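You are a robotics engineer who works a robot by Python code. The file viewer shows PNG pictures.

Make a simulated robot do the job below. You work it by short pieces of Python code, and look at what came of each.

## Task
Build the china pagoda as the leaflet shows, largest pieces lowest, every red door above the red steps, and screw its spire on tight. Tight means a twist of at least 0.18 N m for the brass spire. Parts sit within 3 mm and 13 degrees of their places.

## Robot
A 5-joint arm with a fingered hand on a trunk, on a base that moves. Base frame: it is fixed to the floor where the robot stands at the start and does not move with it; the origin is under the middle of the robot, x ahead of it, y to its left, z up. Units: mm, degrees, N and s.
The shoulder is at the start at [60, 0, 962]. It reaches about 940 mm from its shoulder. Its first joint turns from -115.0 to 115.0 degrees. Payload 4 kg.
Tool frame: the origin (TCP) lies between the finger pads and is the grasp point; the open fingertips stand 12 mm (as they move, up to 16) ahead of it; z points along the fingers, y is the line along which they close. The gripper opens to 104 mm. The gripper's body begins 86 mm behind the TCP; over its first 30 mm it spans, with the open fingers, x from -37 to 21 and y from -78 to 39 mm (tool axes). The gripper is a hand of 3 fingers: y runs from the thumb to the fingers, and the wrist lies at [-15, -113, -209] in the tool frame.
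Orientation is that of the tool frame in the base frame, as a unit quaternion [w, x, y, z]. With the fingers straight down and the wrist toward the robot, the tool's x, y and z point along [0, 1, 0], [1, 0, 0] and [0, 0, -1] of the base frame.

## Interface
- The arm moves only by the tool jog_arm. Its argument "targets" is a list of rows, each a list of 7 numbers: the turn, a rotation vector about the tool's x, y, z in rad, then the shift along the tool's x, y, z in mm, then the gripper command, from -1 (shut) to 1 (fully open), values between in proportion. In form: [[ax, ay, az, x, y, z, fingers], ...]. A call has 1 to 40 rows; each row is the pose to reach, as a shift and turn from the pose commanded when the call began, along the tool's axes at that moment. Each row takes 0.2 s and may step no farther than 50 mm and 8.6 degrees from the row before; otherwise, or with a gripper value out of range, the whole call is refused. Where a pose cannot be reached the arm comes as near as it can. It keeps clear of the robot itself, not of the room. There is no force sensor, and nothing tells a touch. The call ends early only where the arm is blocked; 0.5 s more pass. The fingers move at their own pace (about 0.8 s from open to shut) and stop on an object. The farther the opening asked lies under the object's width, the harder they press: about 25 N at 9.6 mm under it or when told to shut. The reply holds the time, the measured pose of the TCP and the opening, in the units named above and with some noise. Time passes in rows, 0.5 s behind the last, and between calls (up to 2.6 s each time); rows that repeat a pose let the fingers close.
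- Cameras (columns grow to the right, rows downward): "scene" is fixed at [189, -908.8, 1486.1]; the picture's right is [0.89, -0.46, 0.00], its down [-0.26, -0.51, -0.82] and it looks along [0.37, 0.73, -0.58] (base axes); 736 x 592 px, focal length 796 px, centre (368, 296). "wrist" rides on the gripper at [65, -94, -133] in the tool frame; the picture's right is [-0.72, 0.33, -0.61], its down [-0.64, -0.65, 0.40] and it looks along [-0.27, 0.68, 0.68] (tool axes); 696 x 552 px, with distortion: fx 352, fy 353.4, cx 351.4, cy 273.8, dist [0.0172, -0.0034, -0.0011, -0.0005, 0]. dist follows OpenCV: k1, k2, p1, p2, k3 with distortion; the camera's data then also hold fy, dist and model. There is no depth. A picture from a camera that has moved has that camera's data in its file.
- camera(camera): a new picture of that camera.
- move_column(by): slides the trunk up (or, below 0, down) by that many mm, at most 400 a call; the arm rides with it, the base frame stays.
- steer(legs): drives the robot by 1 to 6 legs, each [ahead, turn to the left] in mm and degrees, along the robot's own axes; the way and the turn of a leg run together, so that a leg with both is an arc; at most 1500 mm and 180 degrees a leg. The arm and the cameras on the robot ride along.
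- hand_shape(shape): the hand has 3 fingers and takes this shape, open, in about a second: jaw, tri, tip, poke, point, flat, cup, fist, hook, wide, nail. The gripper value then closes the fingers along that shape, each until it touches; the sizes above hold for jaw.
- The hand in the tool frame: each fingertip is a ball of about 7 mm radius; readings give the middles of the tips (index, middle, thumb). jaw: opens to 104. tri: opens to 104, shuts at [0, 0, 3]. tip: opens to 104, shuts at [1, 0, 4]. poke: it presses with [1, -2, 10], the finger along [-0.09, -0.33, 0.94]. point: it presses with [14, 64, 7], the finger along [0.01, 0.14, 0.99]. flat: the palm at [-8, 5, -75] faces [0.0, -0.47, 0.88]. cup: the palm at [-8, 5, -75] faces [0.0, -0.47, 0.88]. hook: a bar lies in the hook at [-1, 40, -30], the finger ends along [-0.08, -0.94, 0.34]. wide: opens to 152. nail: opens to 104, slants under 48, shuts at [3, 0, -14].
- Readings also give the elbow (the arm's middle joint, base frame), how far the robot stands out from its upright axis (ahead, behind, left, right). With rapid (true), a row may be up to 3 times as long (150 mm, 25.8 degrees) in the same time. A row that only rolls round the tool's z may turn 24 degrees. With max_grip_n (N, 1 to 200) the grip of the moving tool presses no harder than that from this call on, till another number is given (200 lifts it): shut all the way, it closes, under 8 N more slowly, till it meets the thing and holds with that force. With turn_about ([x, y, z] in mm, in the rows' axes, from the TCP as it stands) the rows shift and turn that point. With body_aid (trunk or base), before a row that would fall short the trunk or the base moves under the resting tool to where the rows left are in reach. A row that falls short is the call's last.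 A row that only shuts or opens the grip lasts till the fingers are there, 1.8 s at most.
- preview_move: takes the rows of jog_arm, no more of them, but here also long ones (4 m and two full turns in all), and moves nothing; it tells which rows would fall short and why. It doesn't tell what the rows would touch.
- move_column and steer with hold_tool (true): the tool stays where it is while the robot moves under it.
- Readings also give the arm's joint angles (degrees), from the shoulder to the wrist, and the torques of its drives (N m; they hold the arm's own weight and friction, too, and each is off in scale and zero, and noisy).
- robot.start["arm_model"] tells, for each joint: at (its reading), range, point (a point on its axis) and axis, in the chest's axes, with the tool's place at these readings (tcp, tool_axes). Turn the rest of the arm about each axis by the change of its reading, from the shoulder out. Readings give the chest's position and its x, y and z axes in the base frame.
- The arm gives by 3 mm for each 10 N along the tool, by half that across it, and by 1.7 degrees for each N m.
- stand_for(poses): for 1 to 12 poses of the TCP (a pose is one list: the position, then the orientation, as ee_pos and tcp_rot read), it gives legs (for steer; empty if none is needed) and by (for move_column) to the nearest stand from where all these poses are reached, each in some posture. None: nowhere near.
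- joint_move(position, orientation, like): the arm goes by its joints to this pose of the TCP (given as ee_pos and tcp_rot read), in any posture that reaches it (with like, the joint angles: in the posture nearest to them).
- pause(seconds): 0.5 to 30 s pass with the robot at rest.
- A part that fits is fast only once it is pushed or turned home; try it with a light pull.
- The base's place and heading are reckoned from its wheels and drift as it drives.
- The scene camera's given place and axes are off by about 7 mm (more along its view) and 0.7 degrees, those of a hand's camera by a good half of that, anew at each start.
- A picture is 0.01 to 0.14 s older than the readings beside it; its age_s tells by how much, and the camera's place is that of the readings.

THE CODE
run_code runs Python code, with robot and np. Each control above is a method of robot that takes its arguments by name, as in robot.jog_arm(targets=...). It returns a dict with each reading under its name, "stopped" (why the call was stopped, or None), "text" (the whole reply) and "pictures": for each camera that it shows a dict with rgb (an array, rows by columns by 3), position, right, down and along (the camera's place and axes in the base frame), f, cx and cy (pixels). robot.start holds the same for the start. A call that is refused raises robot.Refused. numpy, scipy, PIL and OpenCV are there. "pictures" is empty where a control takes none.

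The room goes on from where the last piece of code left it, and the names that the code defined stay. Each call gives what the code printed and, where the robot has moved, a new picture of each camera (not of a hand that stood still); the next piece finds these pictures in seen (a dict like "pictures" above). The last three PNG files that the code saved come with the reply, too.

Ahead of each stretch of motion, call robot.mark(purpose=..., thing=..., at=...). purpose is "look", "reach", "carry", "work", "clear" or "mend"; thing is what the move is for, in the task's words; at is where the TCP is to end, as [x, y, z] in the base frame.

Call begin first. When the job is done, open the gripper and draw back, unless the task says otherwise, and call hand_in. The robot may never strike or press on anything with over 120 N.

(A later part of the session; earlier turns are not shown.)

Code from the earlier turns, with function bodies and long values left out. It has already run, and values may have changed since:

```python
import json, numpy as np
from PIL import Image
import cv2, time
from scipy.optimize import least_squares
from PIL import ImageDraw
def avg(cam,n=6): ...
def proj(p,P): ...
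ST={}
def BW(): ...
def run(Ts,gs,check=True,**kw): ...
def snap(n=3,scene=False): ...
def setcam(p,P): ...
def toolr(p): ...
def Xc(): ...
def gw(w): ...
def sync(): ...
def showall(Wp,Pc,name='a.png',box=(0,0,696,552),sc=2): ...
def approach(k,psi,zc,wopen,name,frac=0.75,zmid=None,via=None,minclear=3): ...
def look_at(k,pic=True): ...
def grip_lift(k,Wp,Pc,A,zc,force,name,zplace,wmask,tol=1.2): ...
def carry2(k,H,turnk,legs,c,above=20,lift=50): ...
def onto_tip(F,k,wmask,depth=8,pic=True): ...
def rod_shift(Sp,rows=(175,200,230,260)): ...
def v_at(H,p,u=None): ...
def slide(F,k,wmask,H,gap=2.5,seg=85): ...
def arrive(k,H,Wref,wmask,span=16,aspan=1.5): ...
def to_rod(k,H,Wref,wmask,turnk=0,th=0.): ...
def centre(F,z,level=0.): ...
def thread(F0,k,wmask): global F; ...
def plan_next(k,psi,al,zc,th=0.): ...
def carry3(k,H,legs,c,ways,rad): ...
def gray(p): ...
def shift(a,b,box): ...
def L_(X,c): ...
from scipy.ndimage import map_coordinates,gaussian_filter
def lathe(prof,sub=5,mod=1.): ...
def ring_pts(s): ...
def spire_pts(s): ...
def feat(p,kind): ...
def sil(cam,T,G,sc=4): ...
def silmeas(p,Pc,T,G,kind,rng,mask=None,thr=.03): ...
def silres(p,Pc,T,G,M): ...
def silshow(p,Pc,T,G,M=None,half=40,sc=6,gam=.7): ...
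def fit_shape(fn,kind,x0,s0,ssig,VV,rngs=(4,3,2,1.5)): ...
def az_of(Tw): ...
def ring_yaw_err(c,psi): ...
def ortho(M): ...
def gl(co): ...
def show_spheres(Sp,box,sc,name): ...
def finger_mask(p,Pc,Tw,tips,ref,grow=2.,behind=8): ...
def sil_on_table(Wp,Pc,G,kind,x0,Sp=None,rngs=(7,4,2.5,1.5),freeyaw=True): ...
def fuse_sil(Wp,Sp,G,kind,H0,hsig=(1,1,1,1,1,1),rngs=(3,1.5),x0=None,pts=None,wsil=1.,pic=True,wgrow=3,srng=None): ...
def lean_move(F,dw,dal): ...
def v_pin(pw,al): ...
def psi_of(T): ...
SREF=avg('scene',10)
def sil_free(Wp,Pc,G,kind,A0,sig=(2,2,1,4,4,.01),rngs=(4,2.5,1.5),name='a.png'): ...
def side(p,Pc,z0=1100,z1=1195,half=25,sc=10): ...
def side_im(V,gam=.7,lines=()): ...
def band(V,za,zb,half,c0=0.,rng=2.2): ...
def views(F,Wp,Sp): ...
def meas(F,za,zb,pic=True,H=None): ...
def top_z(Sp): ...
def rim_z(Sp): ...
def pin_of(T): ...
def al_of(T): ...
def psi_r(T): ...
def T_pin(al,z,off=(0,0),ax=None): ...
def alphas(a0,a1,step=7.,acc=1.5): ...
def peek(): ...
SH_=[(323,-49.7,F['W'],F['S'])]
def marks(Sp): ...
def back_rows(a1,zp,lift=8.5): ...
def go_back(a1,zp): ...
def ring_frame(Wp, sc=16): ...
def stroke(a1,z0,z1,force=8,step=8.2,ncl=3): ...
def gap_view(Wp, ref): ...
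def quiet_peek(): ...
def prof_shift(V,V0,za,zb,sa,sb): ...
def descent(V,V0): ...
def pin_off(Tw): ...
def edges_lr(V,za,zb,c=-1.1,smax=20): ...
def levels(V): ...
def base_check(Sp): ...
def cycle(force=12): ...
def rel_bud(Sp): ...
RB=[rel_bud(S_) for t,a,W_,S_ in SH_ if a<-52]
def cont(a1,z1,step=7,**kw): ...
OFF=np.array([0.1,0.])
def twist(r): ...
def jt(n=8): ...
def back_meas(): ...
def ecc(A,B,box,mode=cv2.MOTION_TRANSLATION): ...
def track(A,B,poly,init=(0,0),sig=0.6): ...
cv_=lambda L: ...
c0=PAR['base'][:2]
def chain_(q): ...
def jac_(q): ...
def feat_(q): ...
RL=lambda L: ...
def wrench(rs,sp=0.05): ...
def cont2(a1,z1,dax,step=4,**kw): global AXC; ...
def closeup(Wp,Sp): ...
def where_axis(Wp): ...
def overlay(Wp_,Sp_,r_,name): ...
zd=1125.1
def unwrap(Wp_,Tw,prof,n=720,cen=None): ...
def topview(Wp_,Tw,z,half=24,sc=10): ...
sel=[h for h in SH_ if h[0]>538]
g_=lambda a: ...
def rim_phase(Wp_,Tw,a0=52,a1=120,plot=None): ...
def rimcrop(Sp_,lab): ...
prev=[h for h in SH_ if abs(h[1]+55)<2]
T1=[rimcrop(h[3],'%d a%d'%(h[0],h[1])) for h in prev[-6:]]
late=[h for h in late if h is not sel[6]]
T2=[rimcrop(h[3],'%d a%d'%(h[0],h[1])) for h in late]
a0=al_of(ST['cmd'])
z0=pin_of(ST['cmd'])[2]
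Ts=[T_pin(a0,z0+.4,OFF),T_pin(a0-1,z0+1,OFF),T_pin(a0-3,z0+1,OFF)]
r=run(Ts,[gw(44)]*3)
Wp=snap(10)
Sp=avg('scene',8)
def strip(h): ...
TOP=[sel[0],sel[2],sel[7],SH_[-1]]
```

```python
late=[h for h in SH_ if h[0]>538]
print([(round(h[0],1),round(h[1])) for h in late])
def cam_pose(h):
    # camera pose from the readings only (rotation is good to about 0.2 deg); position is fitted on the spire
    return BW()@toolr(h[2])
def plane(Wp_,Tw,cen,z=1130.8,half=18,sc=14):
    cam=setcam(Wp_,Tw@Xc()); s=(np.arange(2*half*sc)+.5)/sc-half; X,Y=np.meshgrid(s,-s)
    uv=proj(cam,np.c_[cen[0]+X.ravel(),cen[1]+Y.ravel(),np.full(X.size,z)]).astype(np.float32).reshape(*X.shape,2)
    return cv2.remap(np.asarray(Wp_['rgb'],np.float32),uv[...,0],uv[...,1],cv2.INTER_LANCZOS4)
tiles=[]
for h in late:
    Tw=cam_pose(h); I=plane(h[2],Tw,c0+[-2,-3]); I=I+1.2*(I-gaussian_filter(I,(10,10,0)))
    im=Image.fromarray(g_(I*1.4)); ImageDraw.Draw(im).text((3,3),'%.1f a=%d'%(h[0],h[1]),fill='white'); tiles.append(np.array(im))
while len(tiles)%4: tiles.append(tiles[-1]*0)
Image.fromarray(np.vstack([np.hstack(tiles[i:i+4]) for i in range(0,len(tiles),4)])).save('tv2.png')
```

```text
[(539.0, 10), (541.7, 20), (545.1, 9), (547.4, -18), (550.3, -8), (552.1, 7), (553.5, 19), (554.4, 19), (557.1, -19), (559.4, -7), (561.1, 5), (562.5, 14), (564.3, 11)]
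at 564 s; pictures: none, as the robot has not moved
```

View /workdir/runs/start0/tv2.png

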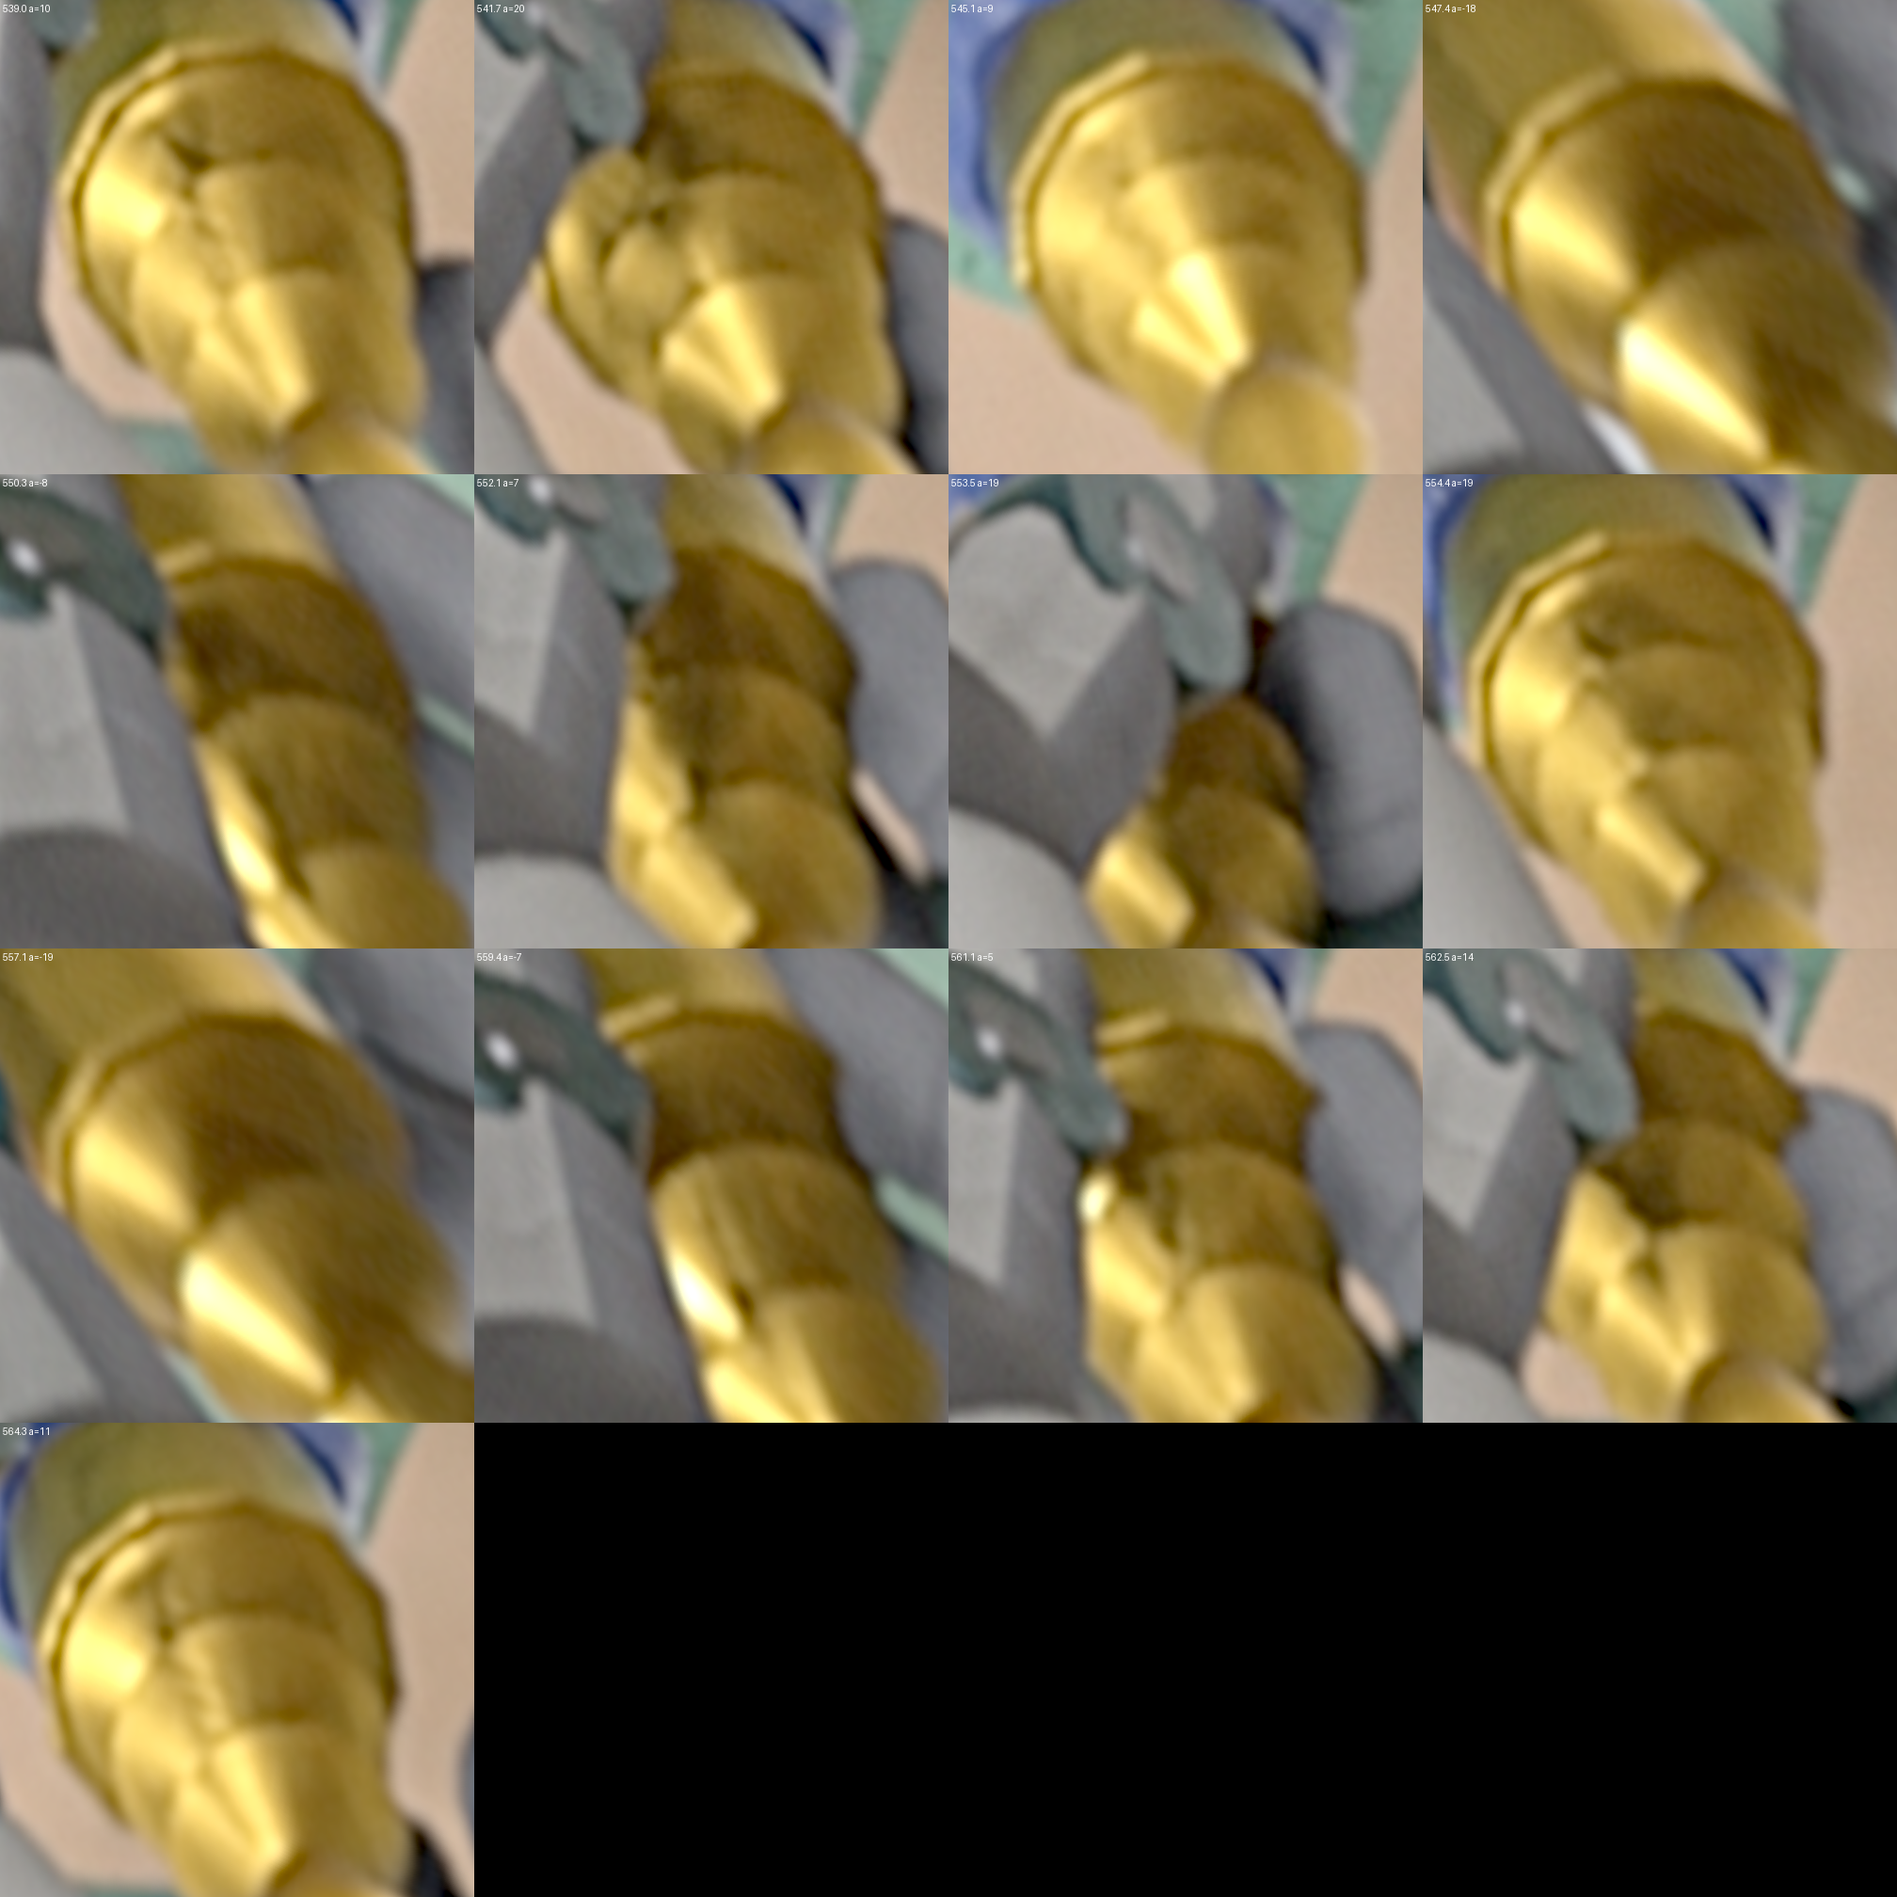

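```python
CEN={539.0:(250,222),541.7:(245,240),545.1:(250,240),547.4:(250,258),550.3:(250,258),552.1:(235,245),554.4:(238,245),557.1:(240,240),559.4:(245,240),561.1:(245,255),562.5:(228,240),564.3:(230,260)}
ARC={539.0:(35,200),541.7:(40,100),545.1:(35,200),547.4:(55,185),550.3:(50,118),552.1:(35,100),554.4:(35,195),557.1:(55,185),559.4:(58,122),561.1:(40,122),562.5:(35,92),564.3:(35,200)}
def poly_fit(I,cen,arc,sc=14):
    # score: brightness step across a 12-gon, cone darker than the chamfer outside it
    from scipy.ndimage import map_coordinates
    G=gaussian_filter(np.log(I[...,:2].sum(-1).clip(1)+10),3); a=np.radians(np.arange(arc[0],arc[1],.5)); res=[]
    for ph in np.arange(0,30,1.):
        k=np.radians((np.degrees(a)-ph)%30-15); rad=np.cos(np.radians(15))/np.cos(k); n=a-k
        def f(x):
            R=(12.95+x[2])*sc*rad; X=cen[0]+x[0]*sc+R*np.cos(a); Y=cen[1]-x[1]*sc-R*np.sin(a); o=.45*sc
            d=map_coordinates(G,[Y-o*np.sin(n),X+o*np.cos(n)],order=1)-map_coordinates(G,[Y+o*np.sin(n),X-o*np.cos(n)],order=1)
            return -np.mean(np.sqrt(np.abs(d))*np.sign(d))+0.3*x[2]**2+0.002*(x[0]**2+x[1]**2)
        from scipy.optimize import minimize
        s=minimize(f,[0,0,0],method='Powell',options=dict(xtol=.01,ftol=1e-5)); res.append((s.fun,ph,s.x))
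    v=np.array([x[0] for x in res]); c=(v*np.exp(1j*np.radians(12*np.arange(30)))).sum()
    return round(float(np.degrees(np.angle(-c))/12%30),1),round(float(abs(c)/15/abs(v.mean())),3),np.round(min(res,key=lambda x:x[0])[2],1).tolist()
for h in late:
    k=round(h[0],1)
    if k in CEN: print(k,round(h[1]),poly_fit(plane(h[2],cam_pose(h),c0+[-2,-3]),np.array(CEN[k])*2016/1932,ARC[k]))
tiles=[]
for h in [x for x in SH_ if x[0]>512]:
    Sp_=h[3]; dd=np.array(shift(SREF,Sp_,(352,335,385,375))[0])
    x=(np.arange(44*10)+.5)/10+398+dd[0]; y=(np.arange(30*10)+.5)/10+128+dd[1]*.6; X,Y=np.meshgrid(x,y)
    I=cv2.remap(np.asarray(Sp_['rgb'],np.float32),X.astype(np.float32),Y.astype(np.float32),cv2.INTER_LANCZOS4)
    im=Image.fromarray(g_(I*1.3)); ImageDraw.Draw(im).text((2,2),'%.1f a%d'%(h[0],h[1]),fill='white'); tiles.append(np.array(im))
while len(tiles)%4: tiles.append(tiles[-1]*0)
Image.fromarray(np.vstack([np.hstack(tiles[i:i+4]) for i in range(0,len(tiles),4)])).save('rg.png')
```

```text
539.0 10 (19.9, 0.097, [-0.4, 0.0, 0.2])
541.7 20 (22.0, 0.012, [0.4, -0.2, -0.0])
545.1 9 (17.9, 0.19, [-0.1, 0.3, 0.2])
547.4 -18 (16.5, 0.06, [-0.2, 0.6, 0.1])
550.3 -8 (6.3, 0.013, [-0.2, 0.4, -0.0])
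552.1 7 (20.7, 0.017, [-0.5, 0.2, -0.0])
554.4 19 (4.6, 0.015, [2.2, -0.4, -0.1])
557.1 -19 (17.5, 0.061, [-0.7, 0.3, 0.1])
559.4 -7 (7.1, 0.017, [-0.3, 0.7, -0.0])
561.1 5 (2.8, 0.055, [-0.1, 0.5, -0.1])
562.5 14 (25.8, 0.029, [0.8, 0.4, 0.0])
564.3 11 (4.4, 0.047, [2.2, -0.8, -0.0])
at 564 s; pictures: rg.png
```

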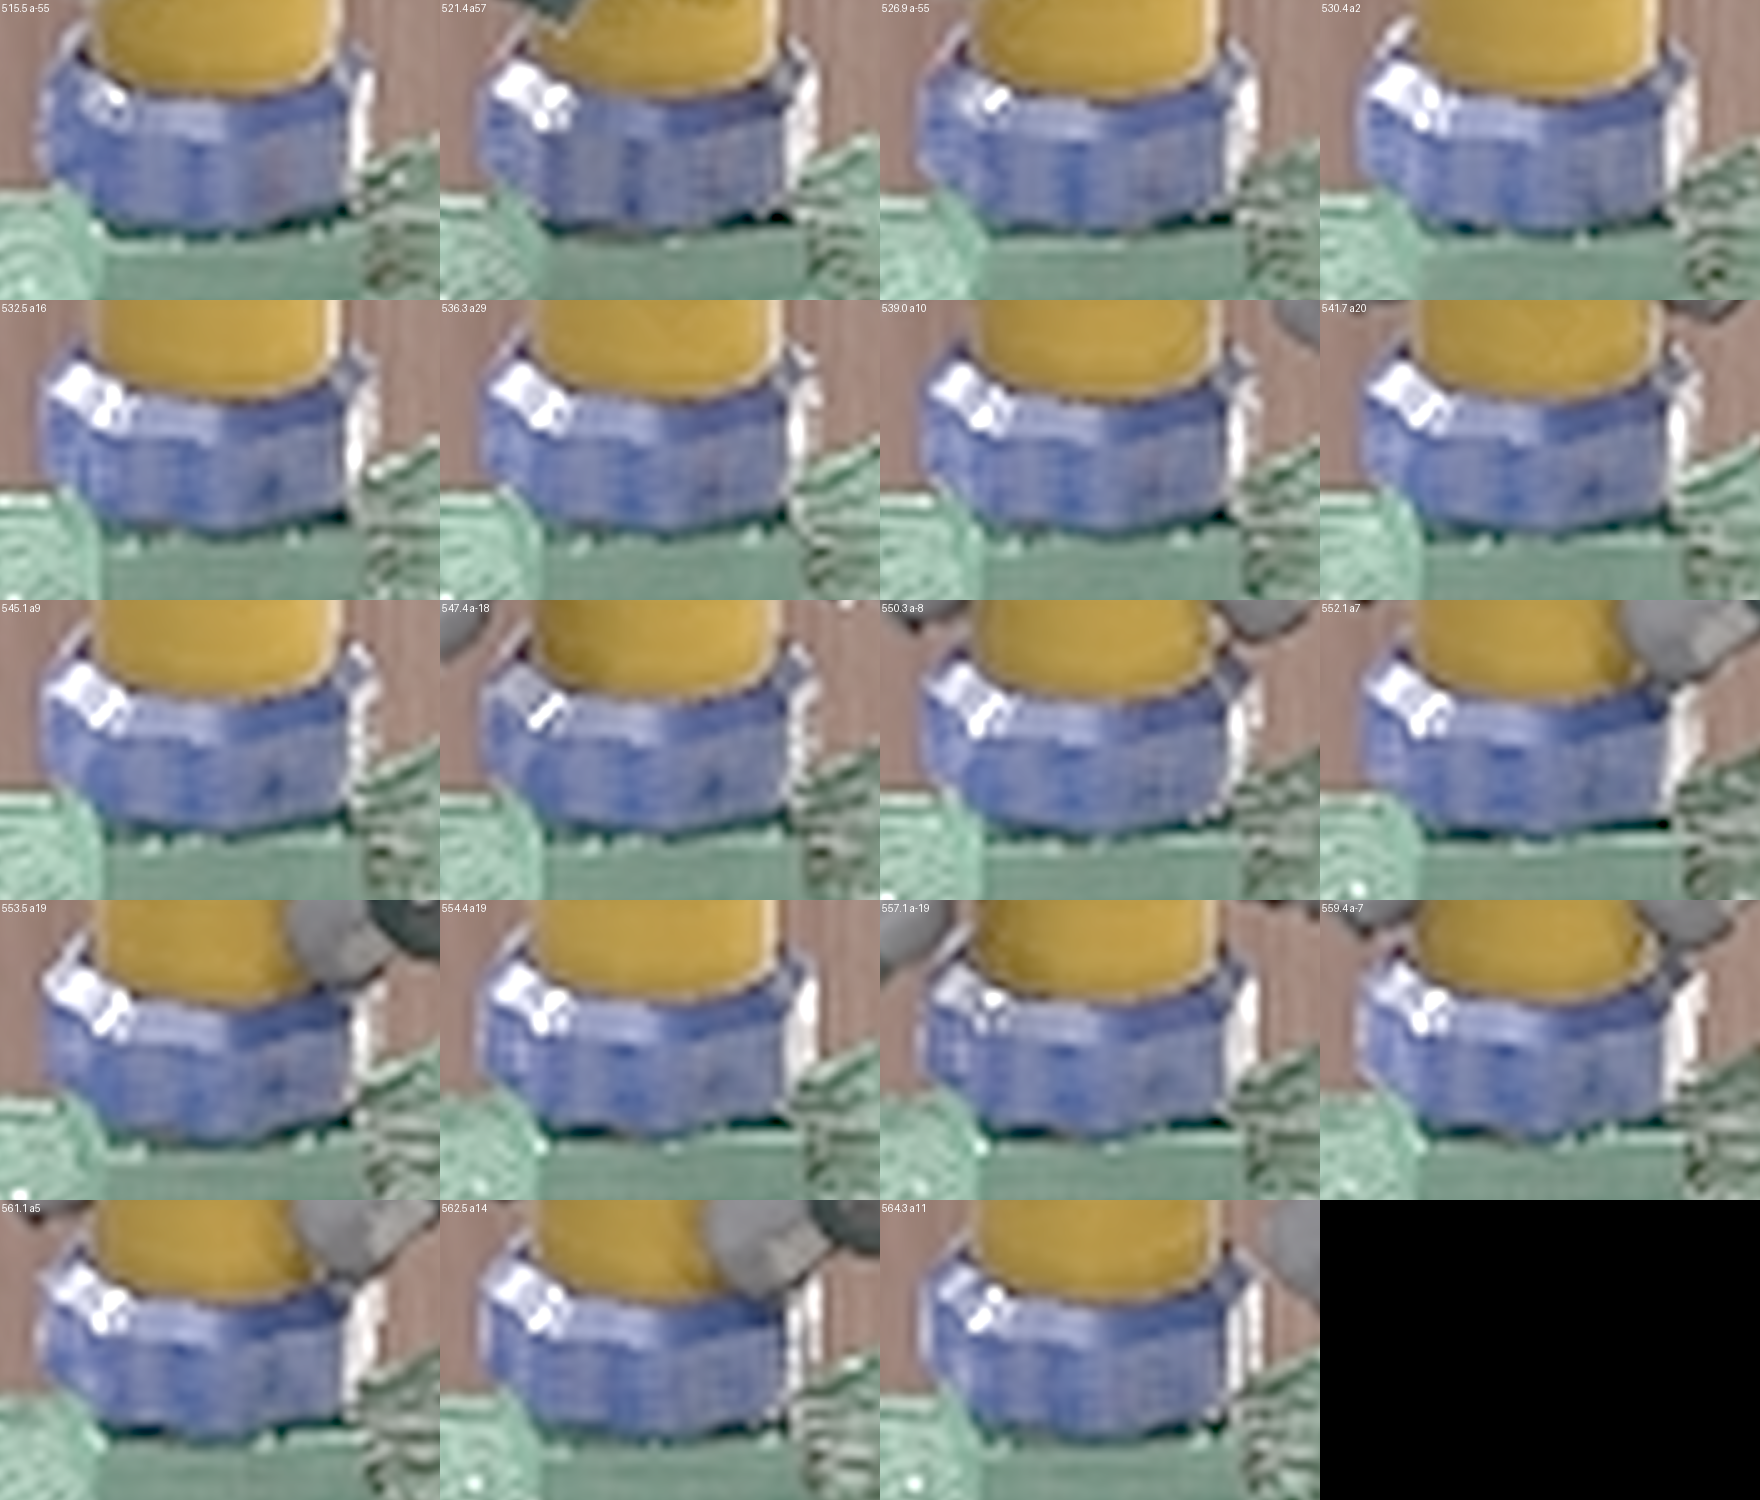

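View /workdir/runs/start0/rg.png

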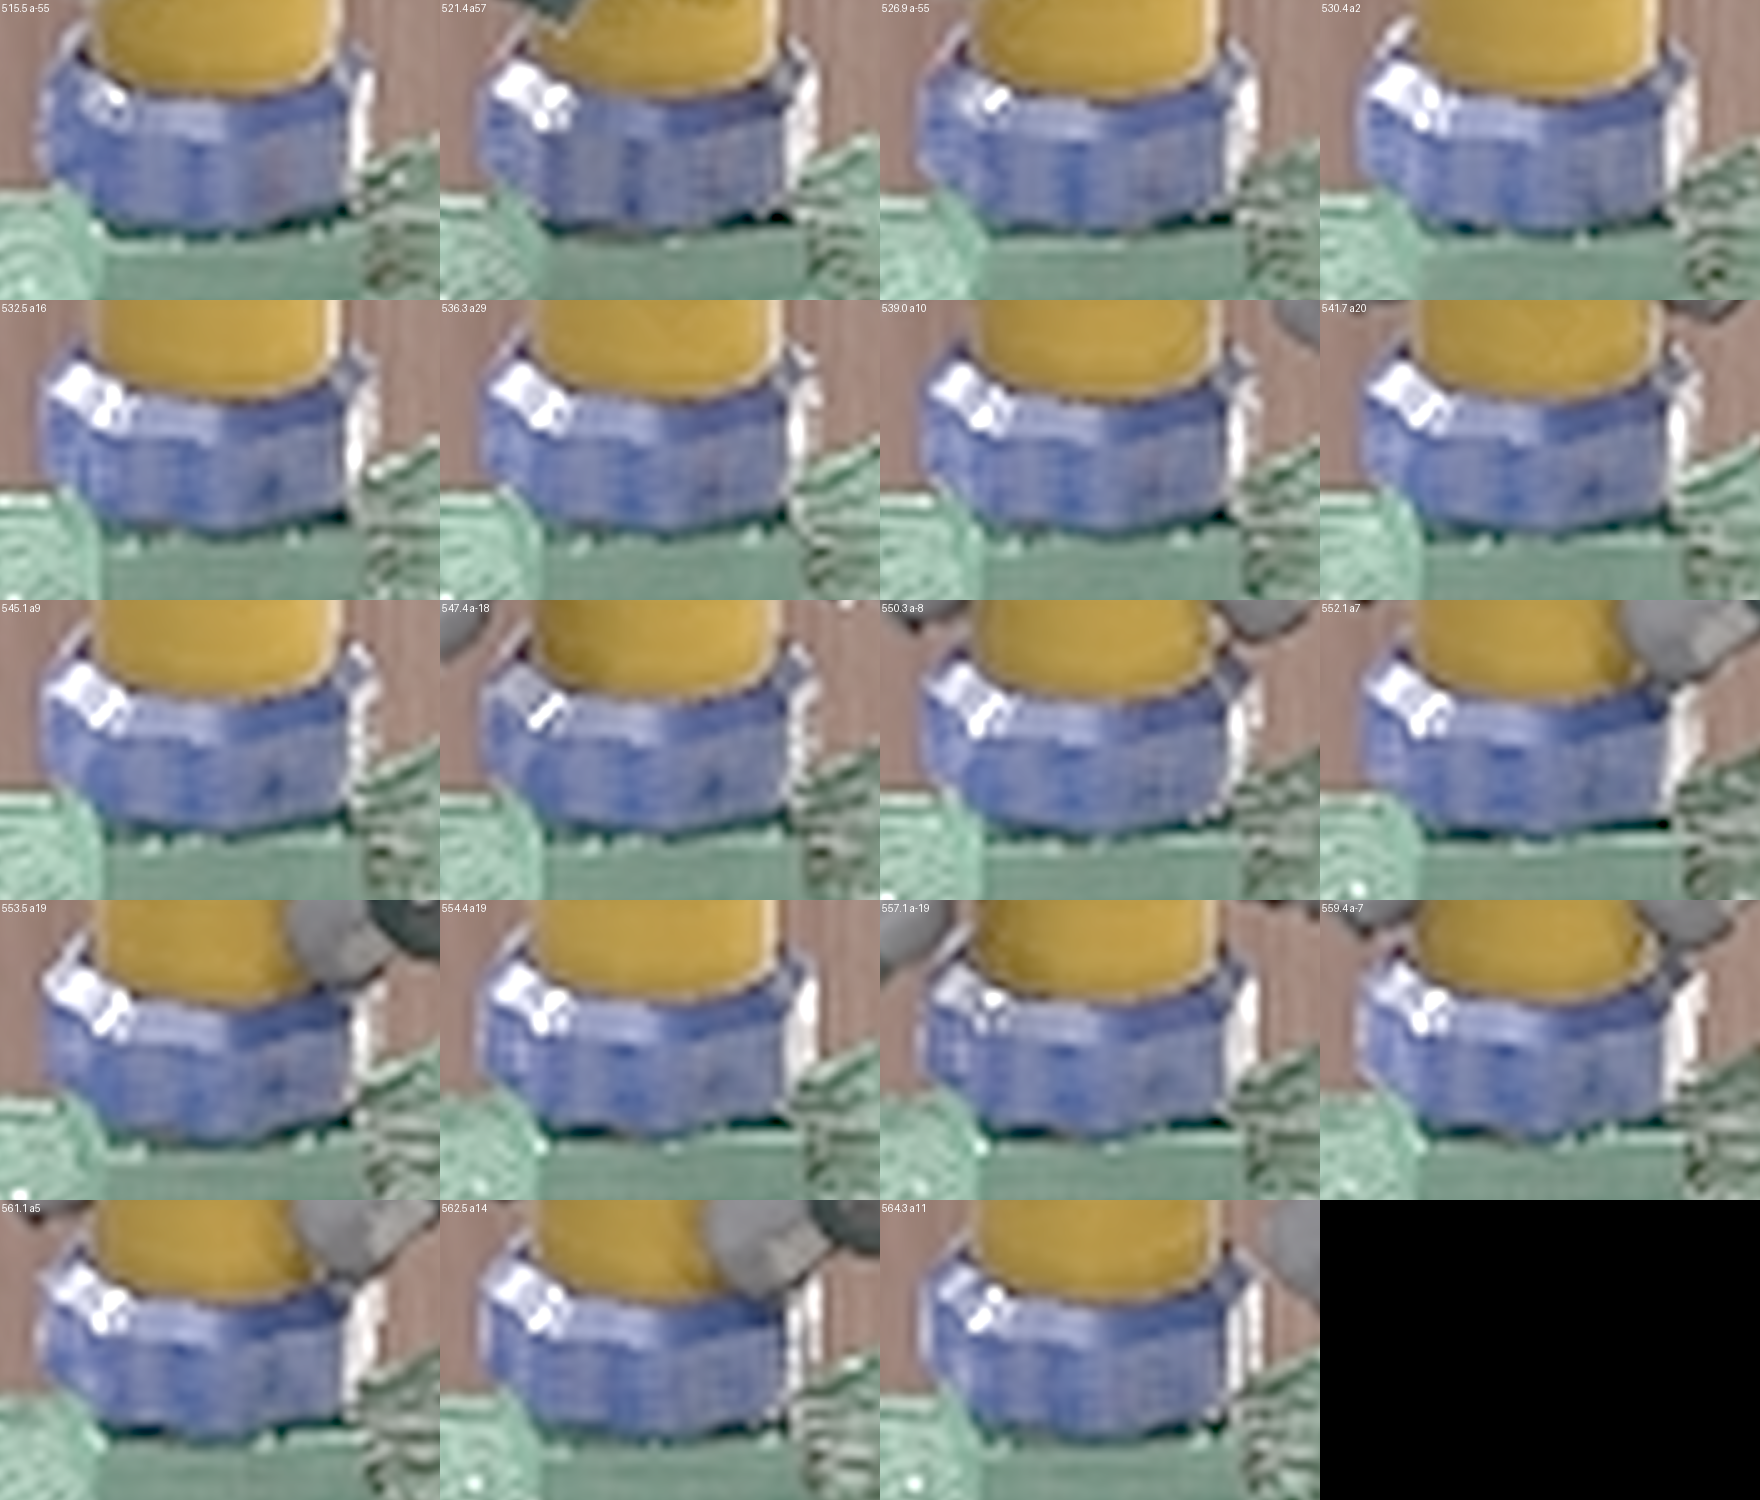

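```python
def trk(A,B,box,init=(0,0)):
    from scipy.ndimage import map_coordinates, spline_filter
    x0,y0,x1,y1=box; m=8
    def prep(P):
        I=np.log(np.asarray(P['rgb'],float)[y0-m-6:y1+m+6,x0-m-6:x1+m+6]+8); I=gaussian_filter(I,(.7,.7,0)); return (I-gaussian_filter(I,(3,3,0)))[6:-6,6:-6]
    a=prep(A)[m:-m,m:-m]; b=prep(B); Y,X=np.mgrid[m:m+y1-y0,m:m+x1-x0]
    f=lambda x:np.concatenate([(map_coordinates(b[...,c],[Y+x[1],X+x[0]],order=3)*x[2]-a[...,c]).ravel() for c in range(3)])
    return least_squares(f,np.r_[init,1],loss='soft_l1',f_scale=.03).x[:2]
BOX=dict(bud=(411,88,428,118),ring=(404,141,436,152),R5=(405,165,435,178),S5=(404,177,438,190),R4=(404,197,436,213),R3=(402,236,436,252),R2=(402,270,436,287),R1=(402,303,438,319),base=(372,352,470,374))
ref=[h for h in SH_ if abs(h[1]+55)<2][-8][3]
print('      '+' '.join('%6s'%k for k in BOX))
for h in SH_:
    if (abs(h[1]+55)<2 and h[0]>420) or round(h[0],1) in (545.1,547.4,554.4,557.1,564.3):
        b=trk(ref,h[3],BOX['base'],np.array(shift(ref,h[3],(352,335,385,375))[0]))
        D=[trk(ref,h[3],v,b*[1,.8]+([0,1] if k=='bud' else 0)) for k,v in BOX.items()]
        fac=np.array([.58,.65,.68,.7,.74,.8,.86,.92,1])
        print('%5.0f '%h[0]+' '.join('%6.2f'%(d[1]-f*b[1]) for d,f in zip(D,fac)),' base',np.round(b,2),' dx',np.round([d[0] for d in D[:4]],2))
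```

```text
bud   ring     R5     S5     R4     R3     R2     R1   base
  423  -0.36  -0.05  -0.03  -0.04  -0.10  -0.02  -0.02  -0.01   0.00  base [-0.33 -0.03]  dx [0.15 0.15 0.08 0.09]
  434  -0.11  -0.01  -0.00  -0.01  -0.00  -0.01  -0.01   0.01   0.00  base [-0.16 -0.03]  dx [0.03 0.14 0.04 0.05]
  445  -0.00   0.00   0.00   0.00   0.00   0.00   0.00   0.00   0.00  base [ 0. -0.]  dx [0. 0. 0. 0.]
  456   0.16   0.02  -0.01  -0.01  -0.04   0.02  -0.01   0.01  -0.00  base [0.14 0.03]  dx [-0.03 -0.07 -0.04 -0.06]
  467   0.43   0.04   0.02   0.01  -0.06   0.02  -0.00   0.03  -0.00  base [0.17 0.02]  dx [-0.06 -0.07 -0.06 -0.11]
  478   0.56   0.01   0.03   0.03   0.00   0.03   0.05   0.07  -0.00  base [0.43 0.01]  dx [-0.12 -0.1  -0.07 -0.14]
  491   0.75   0.03   0.06   0.03  -0.03   0.02   0.04   0.08  -0.00  base [0.59 0.03]  dx [-0.22 -0.15 -0.13 -0.18]
  503   0.95   0.03   0.08   0.04  -0.03   0.01   0.06   0.06  -0.00  base [0.57 0.04]  dx [-0.2  -0.21 -0.15 -0.2 ]
  516   1.10   0.15   0.05   0.03   0.01   0.09   0.08   0.10  -0.00  base [0.74 0.05]  dx [-0.27 -0.24 -0.2  -0.26]
  527   1.31   0.23   0.34   0.14   0.03   0.04  -0.04   0.10  -0.00  base [-0.55  0.5 ]  dx [-0.64 -0.76 -0.7  -0.71]
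  545   1.67   0.38   0.93   0.32   0.20   0.39   0.07   0.05  -0.00  base [-0.37  1.06]  dx [-1.27 -1.29 -1.43 -1.45]
  547   1.79   0.39   0.60   0.34   0.13   0.32   0.04   0.06  -0.00  base [-0.36  1.04]  dx [-1.05 -1.31 -1.5  -1.45]
  554   1.70   0.39   0.98   0.22   0.17   0.38  -0.14  -0.16   0.00  base [-3.54  1.85]  dx [-1.42 -1.77 -1.86 -1.92]
  557   1.70   0.40   0.58   0.25   0.06   0.26  -0.13  -0.13   0.00  base [-3.49  1.81]  dx [-1.53 -1.79 -1.91 -1.93]
  564   1.94   0.79   1.22   0.58   0.34   0.69   0.25   0.12  -0.00  base [-0.58  2.05]  dx [-1.79 -2.17 -2.4  -2.35]
at 564 s; pictures: none, as the robot has not moved
```

```python
PIN=np.array([1.5,0.9,1.5]); zd=1127.4; AXC=np.array([85.0,-681.3])
def back_tri(a1=-19,w=36):
    a0=al_of(ST['cmd']); p0=pin_of(ST['cmd']); als,fr=alphas(a0,a1,step=7.8,acc=1.2)
    Ts=[T_pin(a,p0[2]+(zd-p0[2])*f,OFF,ax=p0[:2]+(AXC-p0[:2])*f) for a,f in zip(als,fr)]
    if ST['g']<-.9: Ts=[T_pin(a0,p0[2]+.3,OFF,ax=p0[:2])]+Ts
    robot.mark(purpose='reach',thing='brass spire',at=[627,-184,1129])
    r=run(Ts,[gw(w)]*len(Ts)); print(len(Ts),r['joint torques'],r['fingertips']); print(wrench([r])); return r
r=back_tri()
Wp=snap(10); Sp=avg('scene',8); SH_.append((ST['r']['t'],al_of(ST['cmd']),Wp,Sp)); base_check(Sp); where_axis(Wp); overlay(Wp,Sp,r,'ov5.png')
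print(poly_fit(plane(Wp,cam_pose(SH_[-1]),c0+[-3,-3.5]),np.array([250,252]),(55,185)))
```

```text
t 566.4 stop None tcpW [ 625.06 -185.89 1129.2 ] err [-0.11  0.39 -0.11] [ 0.12 -0.05  0.  ] w 33.8 q [ 87.7  29.7  70.6  38.8 -29.8] cz 1082.2
8 [0.0, -18.01, 1.46, -8.53, -0.18, -0.54, 0.08] [[8.8, 25.2, 4.3], [-9.2, 25.4, 3.7], [-0.9, -26.3, 2.5]]
('F', [0.0, 0.2, -0.1], 'twist', np.float64(0.041), '+-', np.float64(0.062), 'piv', np.float64(0.002), np.float64(0.005), 'd', [0.01, 0.38, -0.15, 0.08, 0.03], 'row7', [0.039, 0.004, -0.002, 0.756, 0.601, -0.26])
moved px [('baseL', [-2.5399999618530273, 2.4800000190734863]), ('baseR', [-1.8799999952316284, 2.700000047683716]), ('R5L', [-2.549999952316284, 1.7000000476837158]), ('R5R', [-2.630000114440918, 3.3499999046325684]), ('leaflet', [-0.009999999776482582, 0.0])]
axis in tool [2.1 2.2 1.3] z 1126.5 cmd frame [  86.1 -682.3 1127.4] AXC [  85.  -681.3]
tips r,z [(23.7, 1121.6), (25.9, 1127.8), (28.6, 1126.3)]
(23.6, 0.037, [0.4, 0.4, 0.1])
at 566 s; pictures: scene, wrist, ov5.png
```

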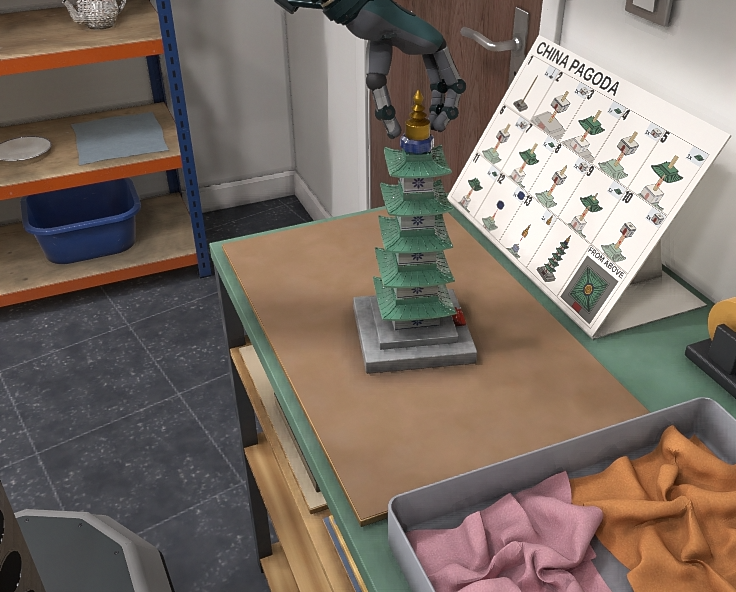

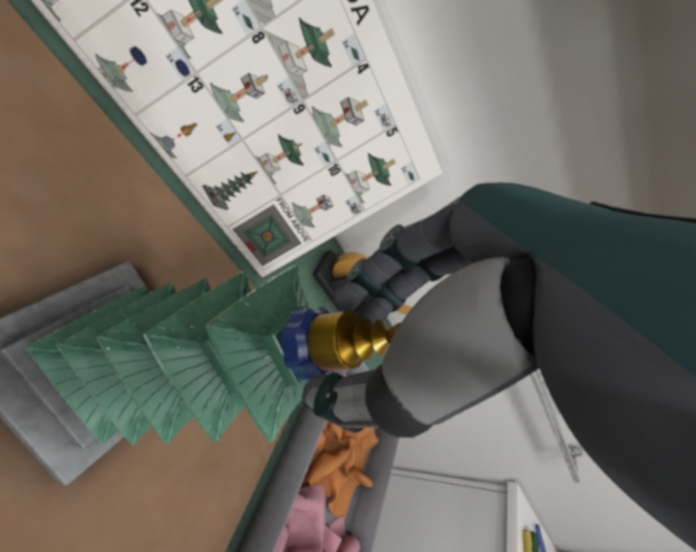

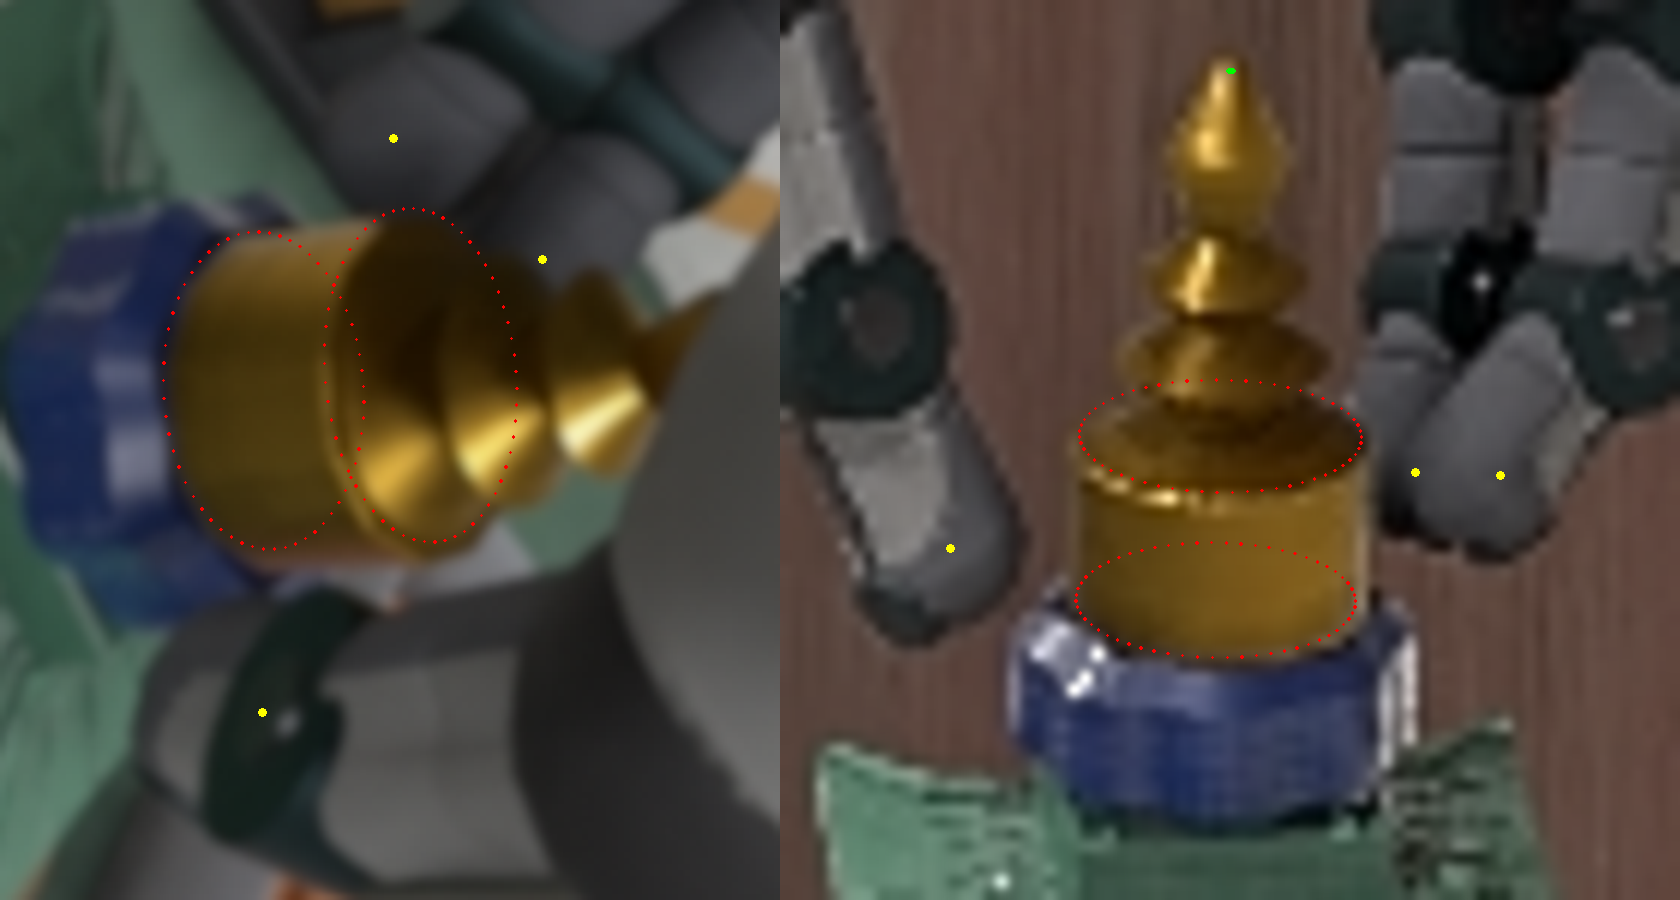

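```python
AXC=np.array([85.4,-681.9])
def stroke_tri(a1,step=5.5,force=200,dz=0):
    a0=al_of(ST['cmd']); als,fr=alphas(a0,a1,step=step)
    Ts=[T_pin(a0,zd,OFF)]*3+[T_pin(a,zd+dz*f,OFF) for a,f in zip(als,fr)]
    robot.mark(purpose='work',thing='brass spire',at=[626,-185,1129])
    r=run(Ts,[-1]*len(Ts),max_grip_n=force); print(len(Ts),'turn',round(psi_of(Ts[-1])-psi_of(Ts[0]),1),r['joint torques'],r['fingertips']); print(wrench([r])); return r
def look(name,arc=(50,120)):
    global Wp,Sp
    Wp=snap(8); Sp=avg('scene',6); SH_.append((ST['r']['t'],al_of(ST['cmd']),Wp,Sp)); base_check(Sp); overlay(Wp,Sp,ST['r'],name)
    print('phase',poly_fit(plane(Wp,cam_pose(SH_[-1]),c0+[-2.7,-3.2]),np.array([252,252]),arc))
r=stroke_tri(-2)
look('ov6.png')
```

```text
t 569.3 stop None tcpW [ 626.88 -185.6  1127.2 ] err [ 1.29 -0.85 -1.75] [ 0.12 -0.1  -0.28] w 17.8 q [89.  32.4 65.4 45.2 -3.5] cz 1082.2
10 turn -22.2 [-0.8, -20.47, 1.34, -8.88, -0.16, -0.82, 0.26] [[9.3, 16.1, 3.1], [-11.0, 15.2, 2.9], [-2.4, -16.5, 3.2]]
('F', [1.4, 0.0, 1.6], 'twist', np.float64(0.195), '+-', np.float64(0.058), 'piv', np.float64(0.0), np.float64(-0.005), 'd', [-0.79, -1.43, -0.54, -0.21, 0.22], 'row7', [0.037, -0.011, 0.009, 0.799, 0.601, -0.029])
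moved px [('baseL', [-2.619999885559082, 2.2799999713897705]), ('baseR', [-2.109999895095825, 2.6600000858306885]), ('R5L', [-2.759999990463257, 1.2799999713897705]), ('R5R', [-0.20999999344348907, 1.0800000429153442]), ('leaflet', [-0.0, 0.0])]
tips r,z [(17.6, 1124.0), (19.2, 1124.8), (17.3, 1124.3)]
phase (24.5, 0.059, [4.0, -0.9, -0.0])
at 569 s; pictures: scene, wrist, ov6.png
```

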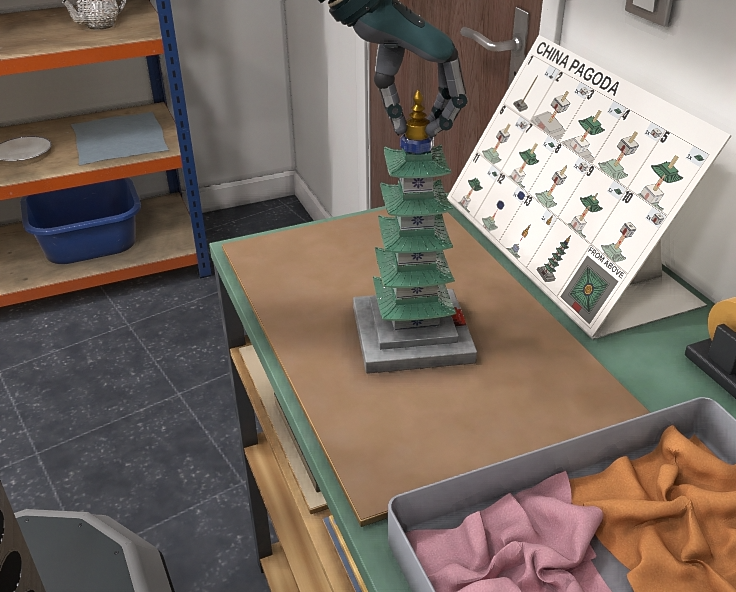

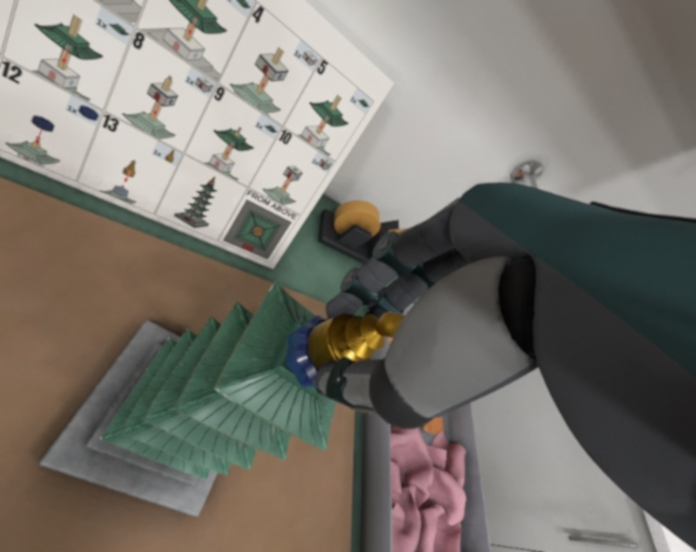

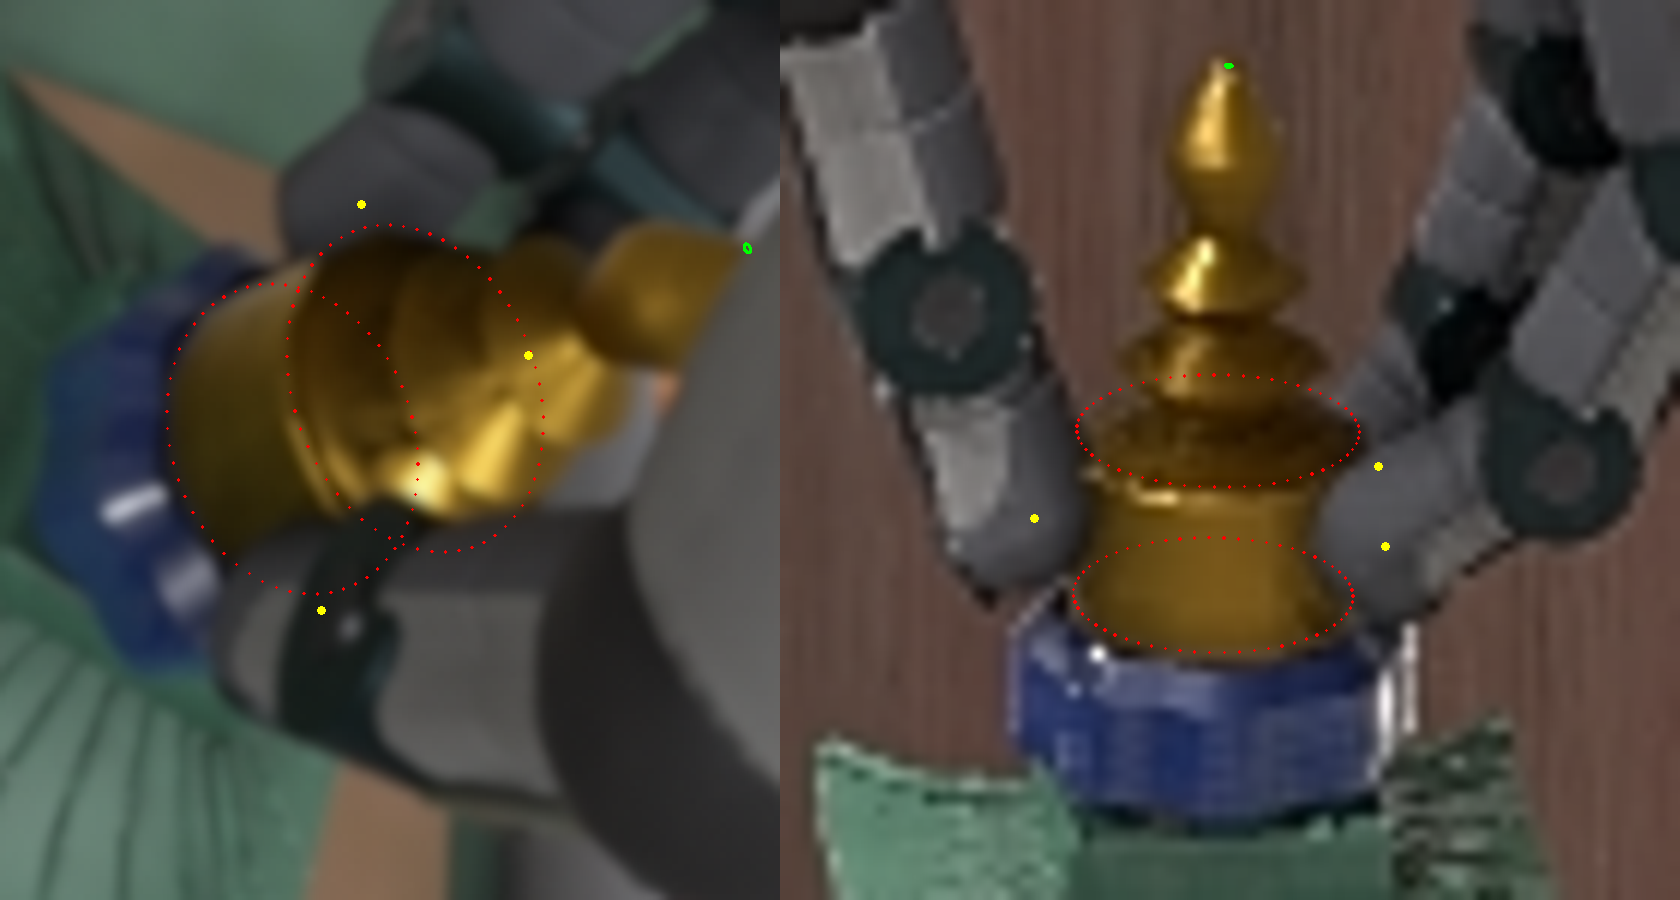

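```python
r=cont2(11,zd-0.1,(0,0),step=5.5)
look('ov7.png',(40,115))
```

```text
t 570.8 stop None tcpW [ 625.63 -187.93 1127.9 ] err [-1.5  -1.28 -0.59] [ 0.09 -0.32 -0.49] w 17.9 q [90.2 30.2 70.  41.5 17.4] cz 1082.3
6 turn -17.9 [-1.49, -18.71, 1.34, -7.67, -0.15, -0.28, 0.2] [[10.9, 16.3, 4.1], [-11.0, 15.2, 2.9], [-0.6, -17.2, 3.0]]
('F', [2.4, 1.8, -0.2], 'twist', np.float64(0.186), '+-', np.float64(0.06), 'piv', np.float64(0.001), np.float64(-0.004), 'd', [-1.48, -0.18, 0.68, 0.38, 0.17], 'row7', [0.029, -0.021, 0.016, 0.785, 0.602, 0.148])
moved px [('baseL', [-2.700000047683716, 2.2799999713897705]), ('baseR', [-2.0999999046325684, 2.759999990463257]), ('R5L', [-2.7699999809265137, 1.2200000286102295]), ('R5R', [-0.6499999761581421, 4.289999961853027]), ('leaflet', [-0.0, 0.0])]
tips r,z [(18.1, 1124.4), (22.2, 1121.4), (17.3, 1123.1)]
phase (1.6, 0.036, [0.5, -0.1, -0.0])
at 571 s; pictures: scene, wrist, ov7.png
```

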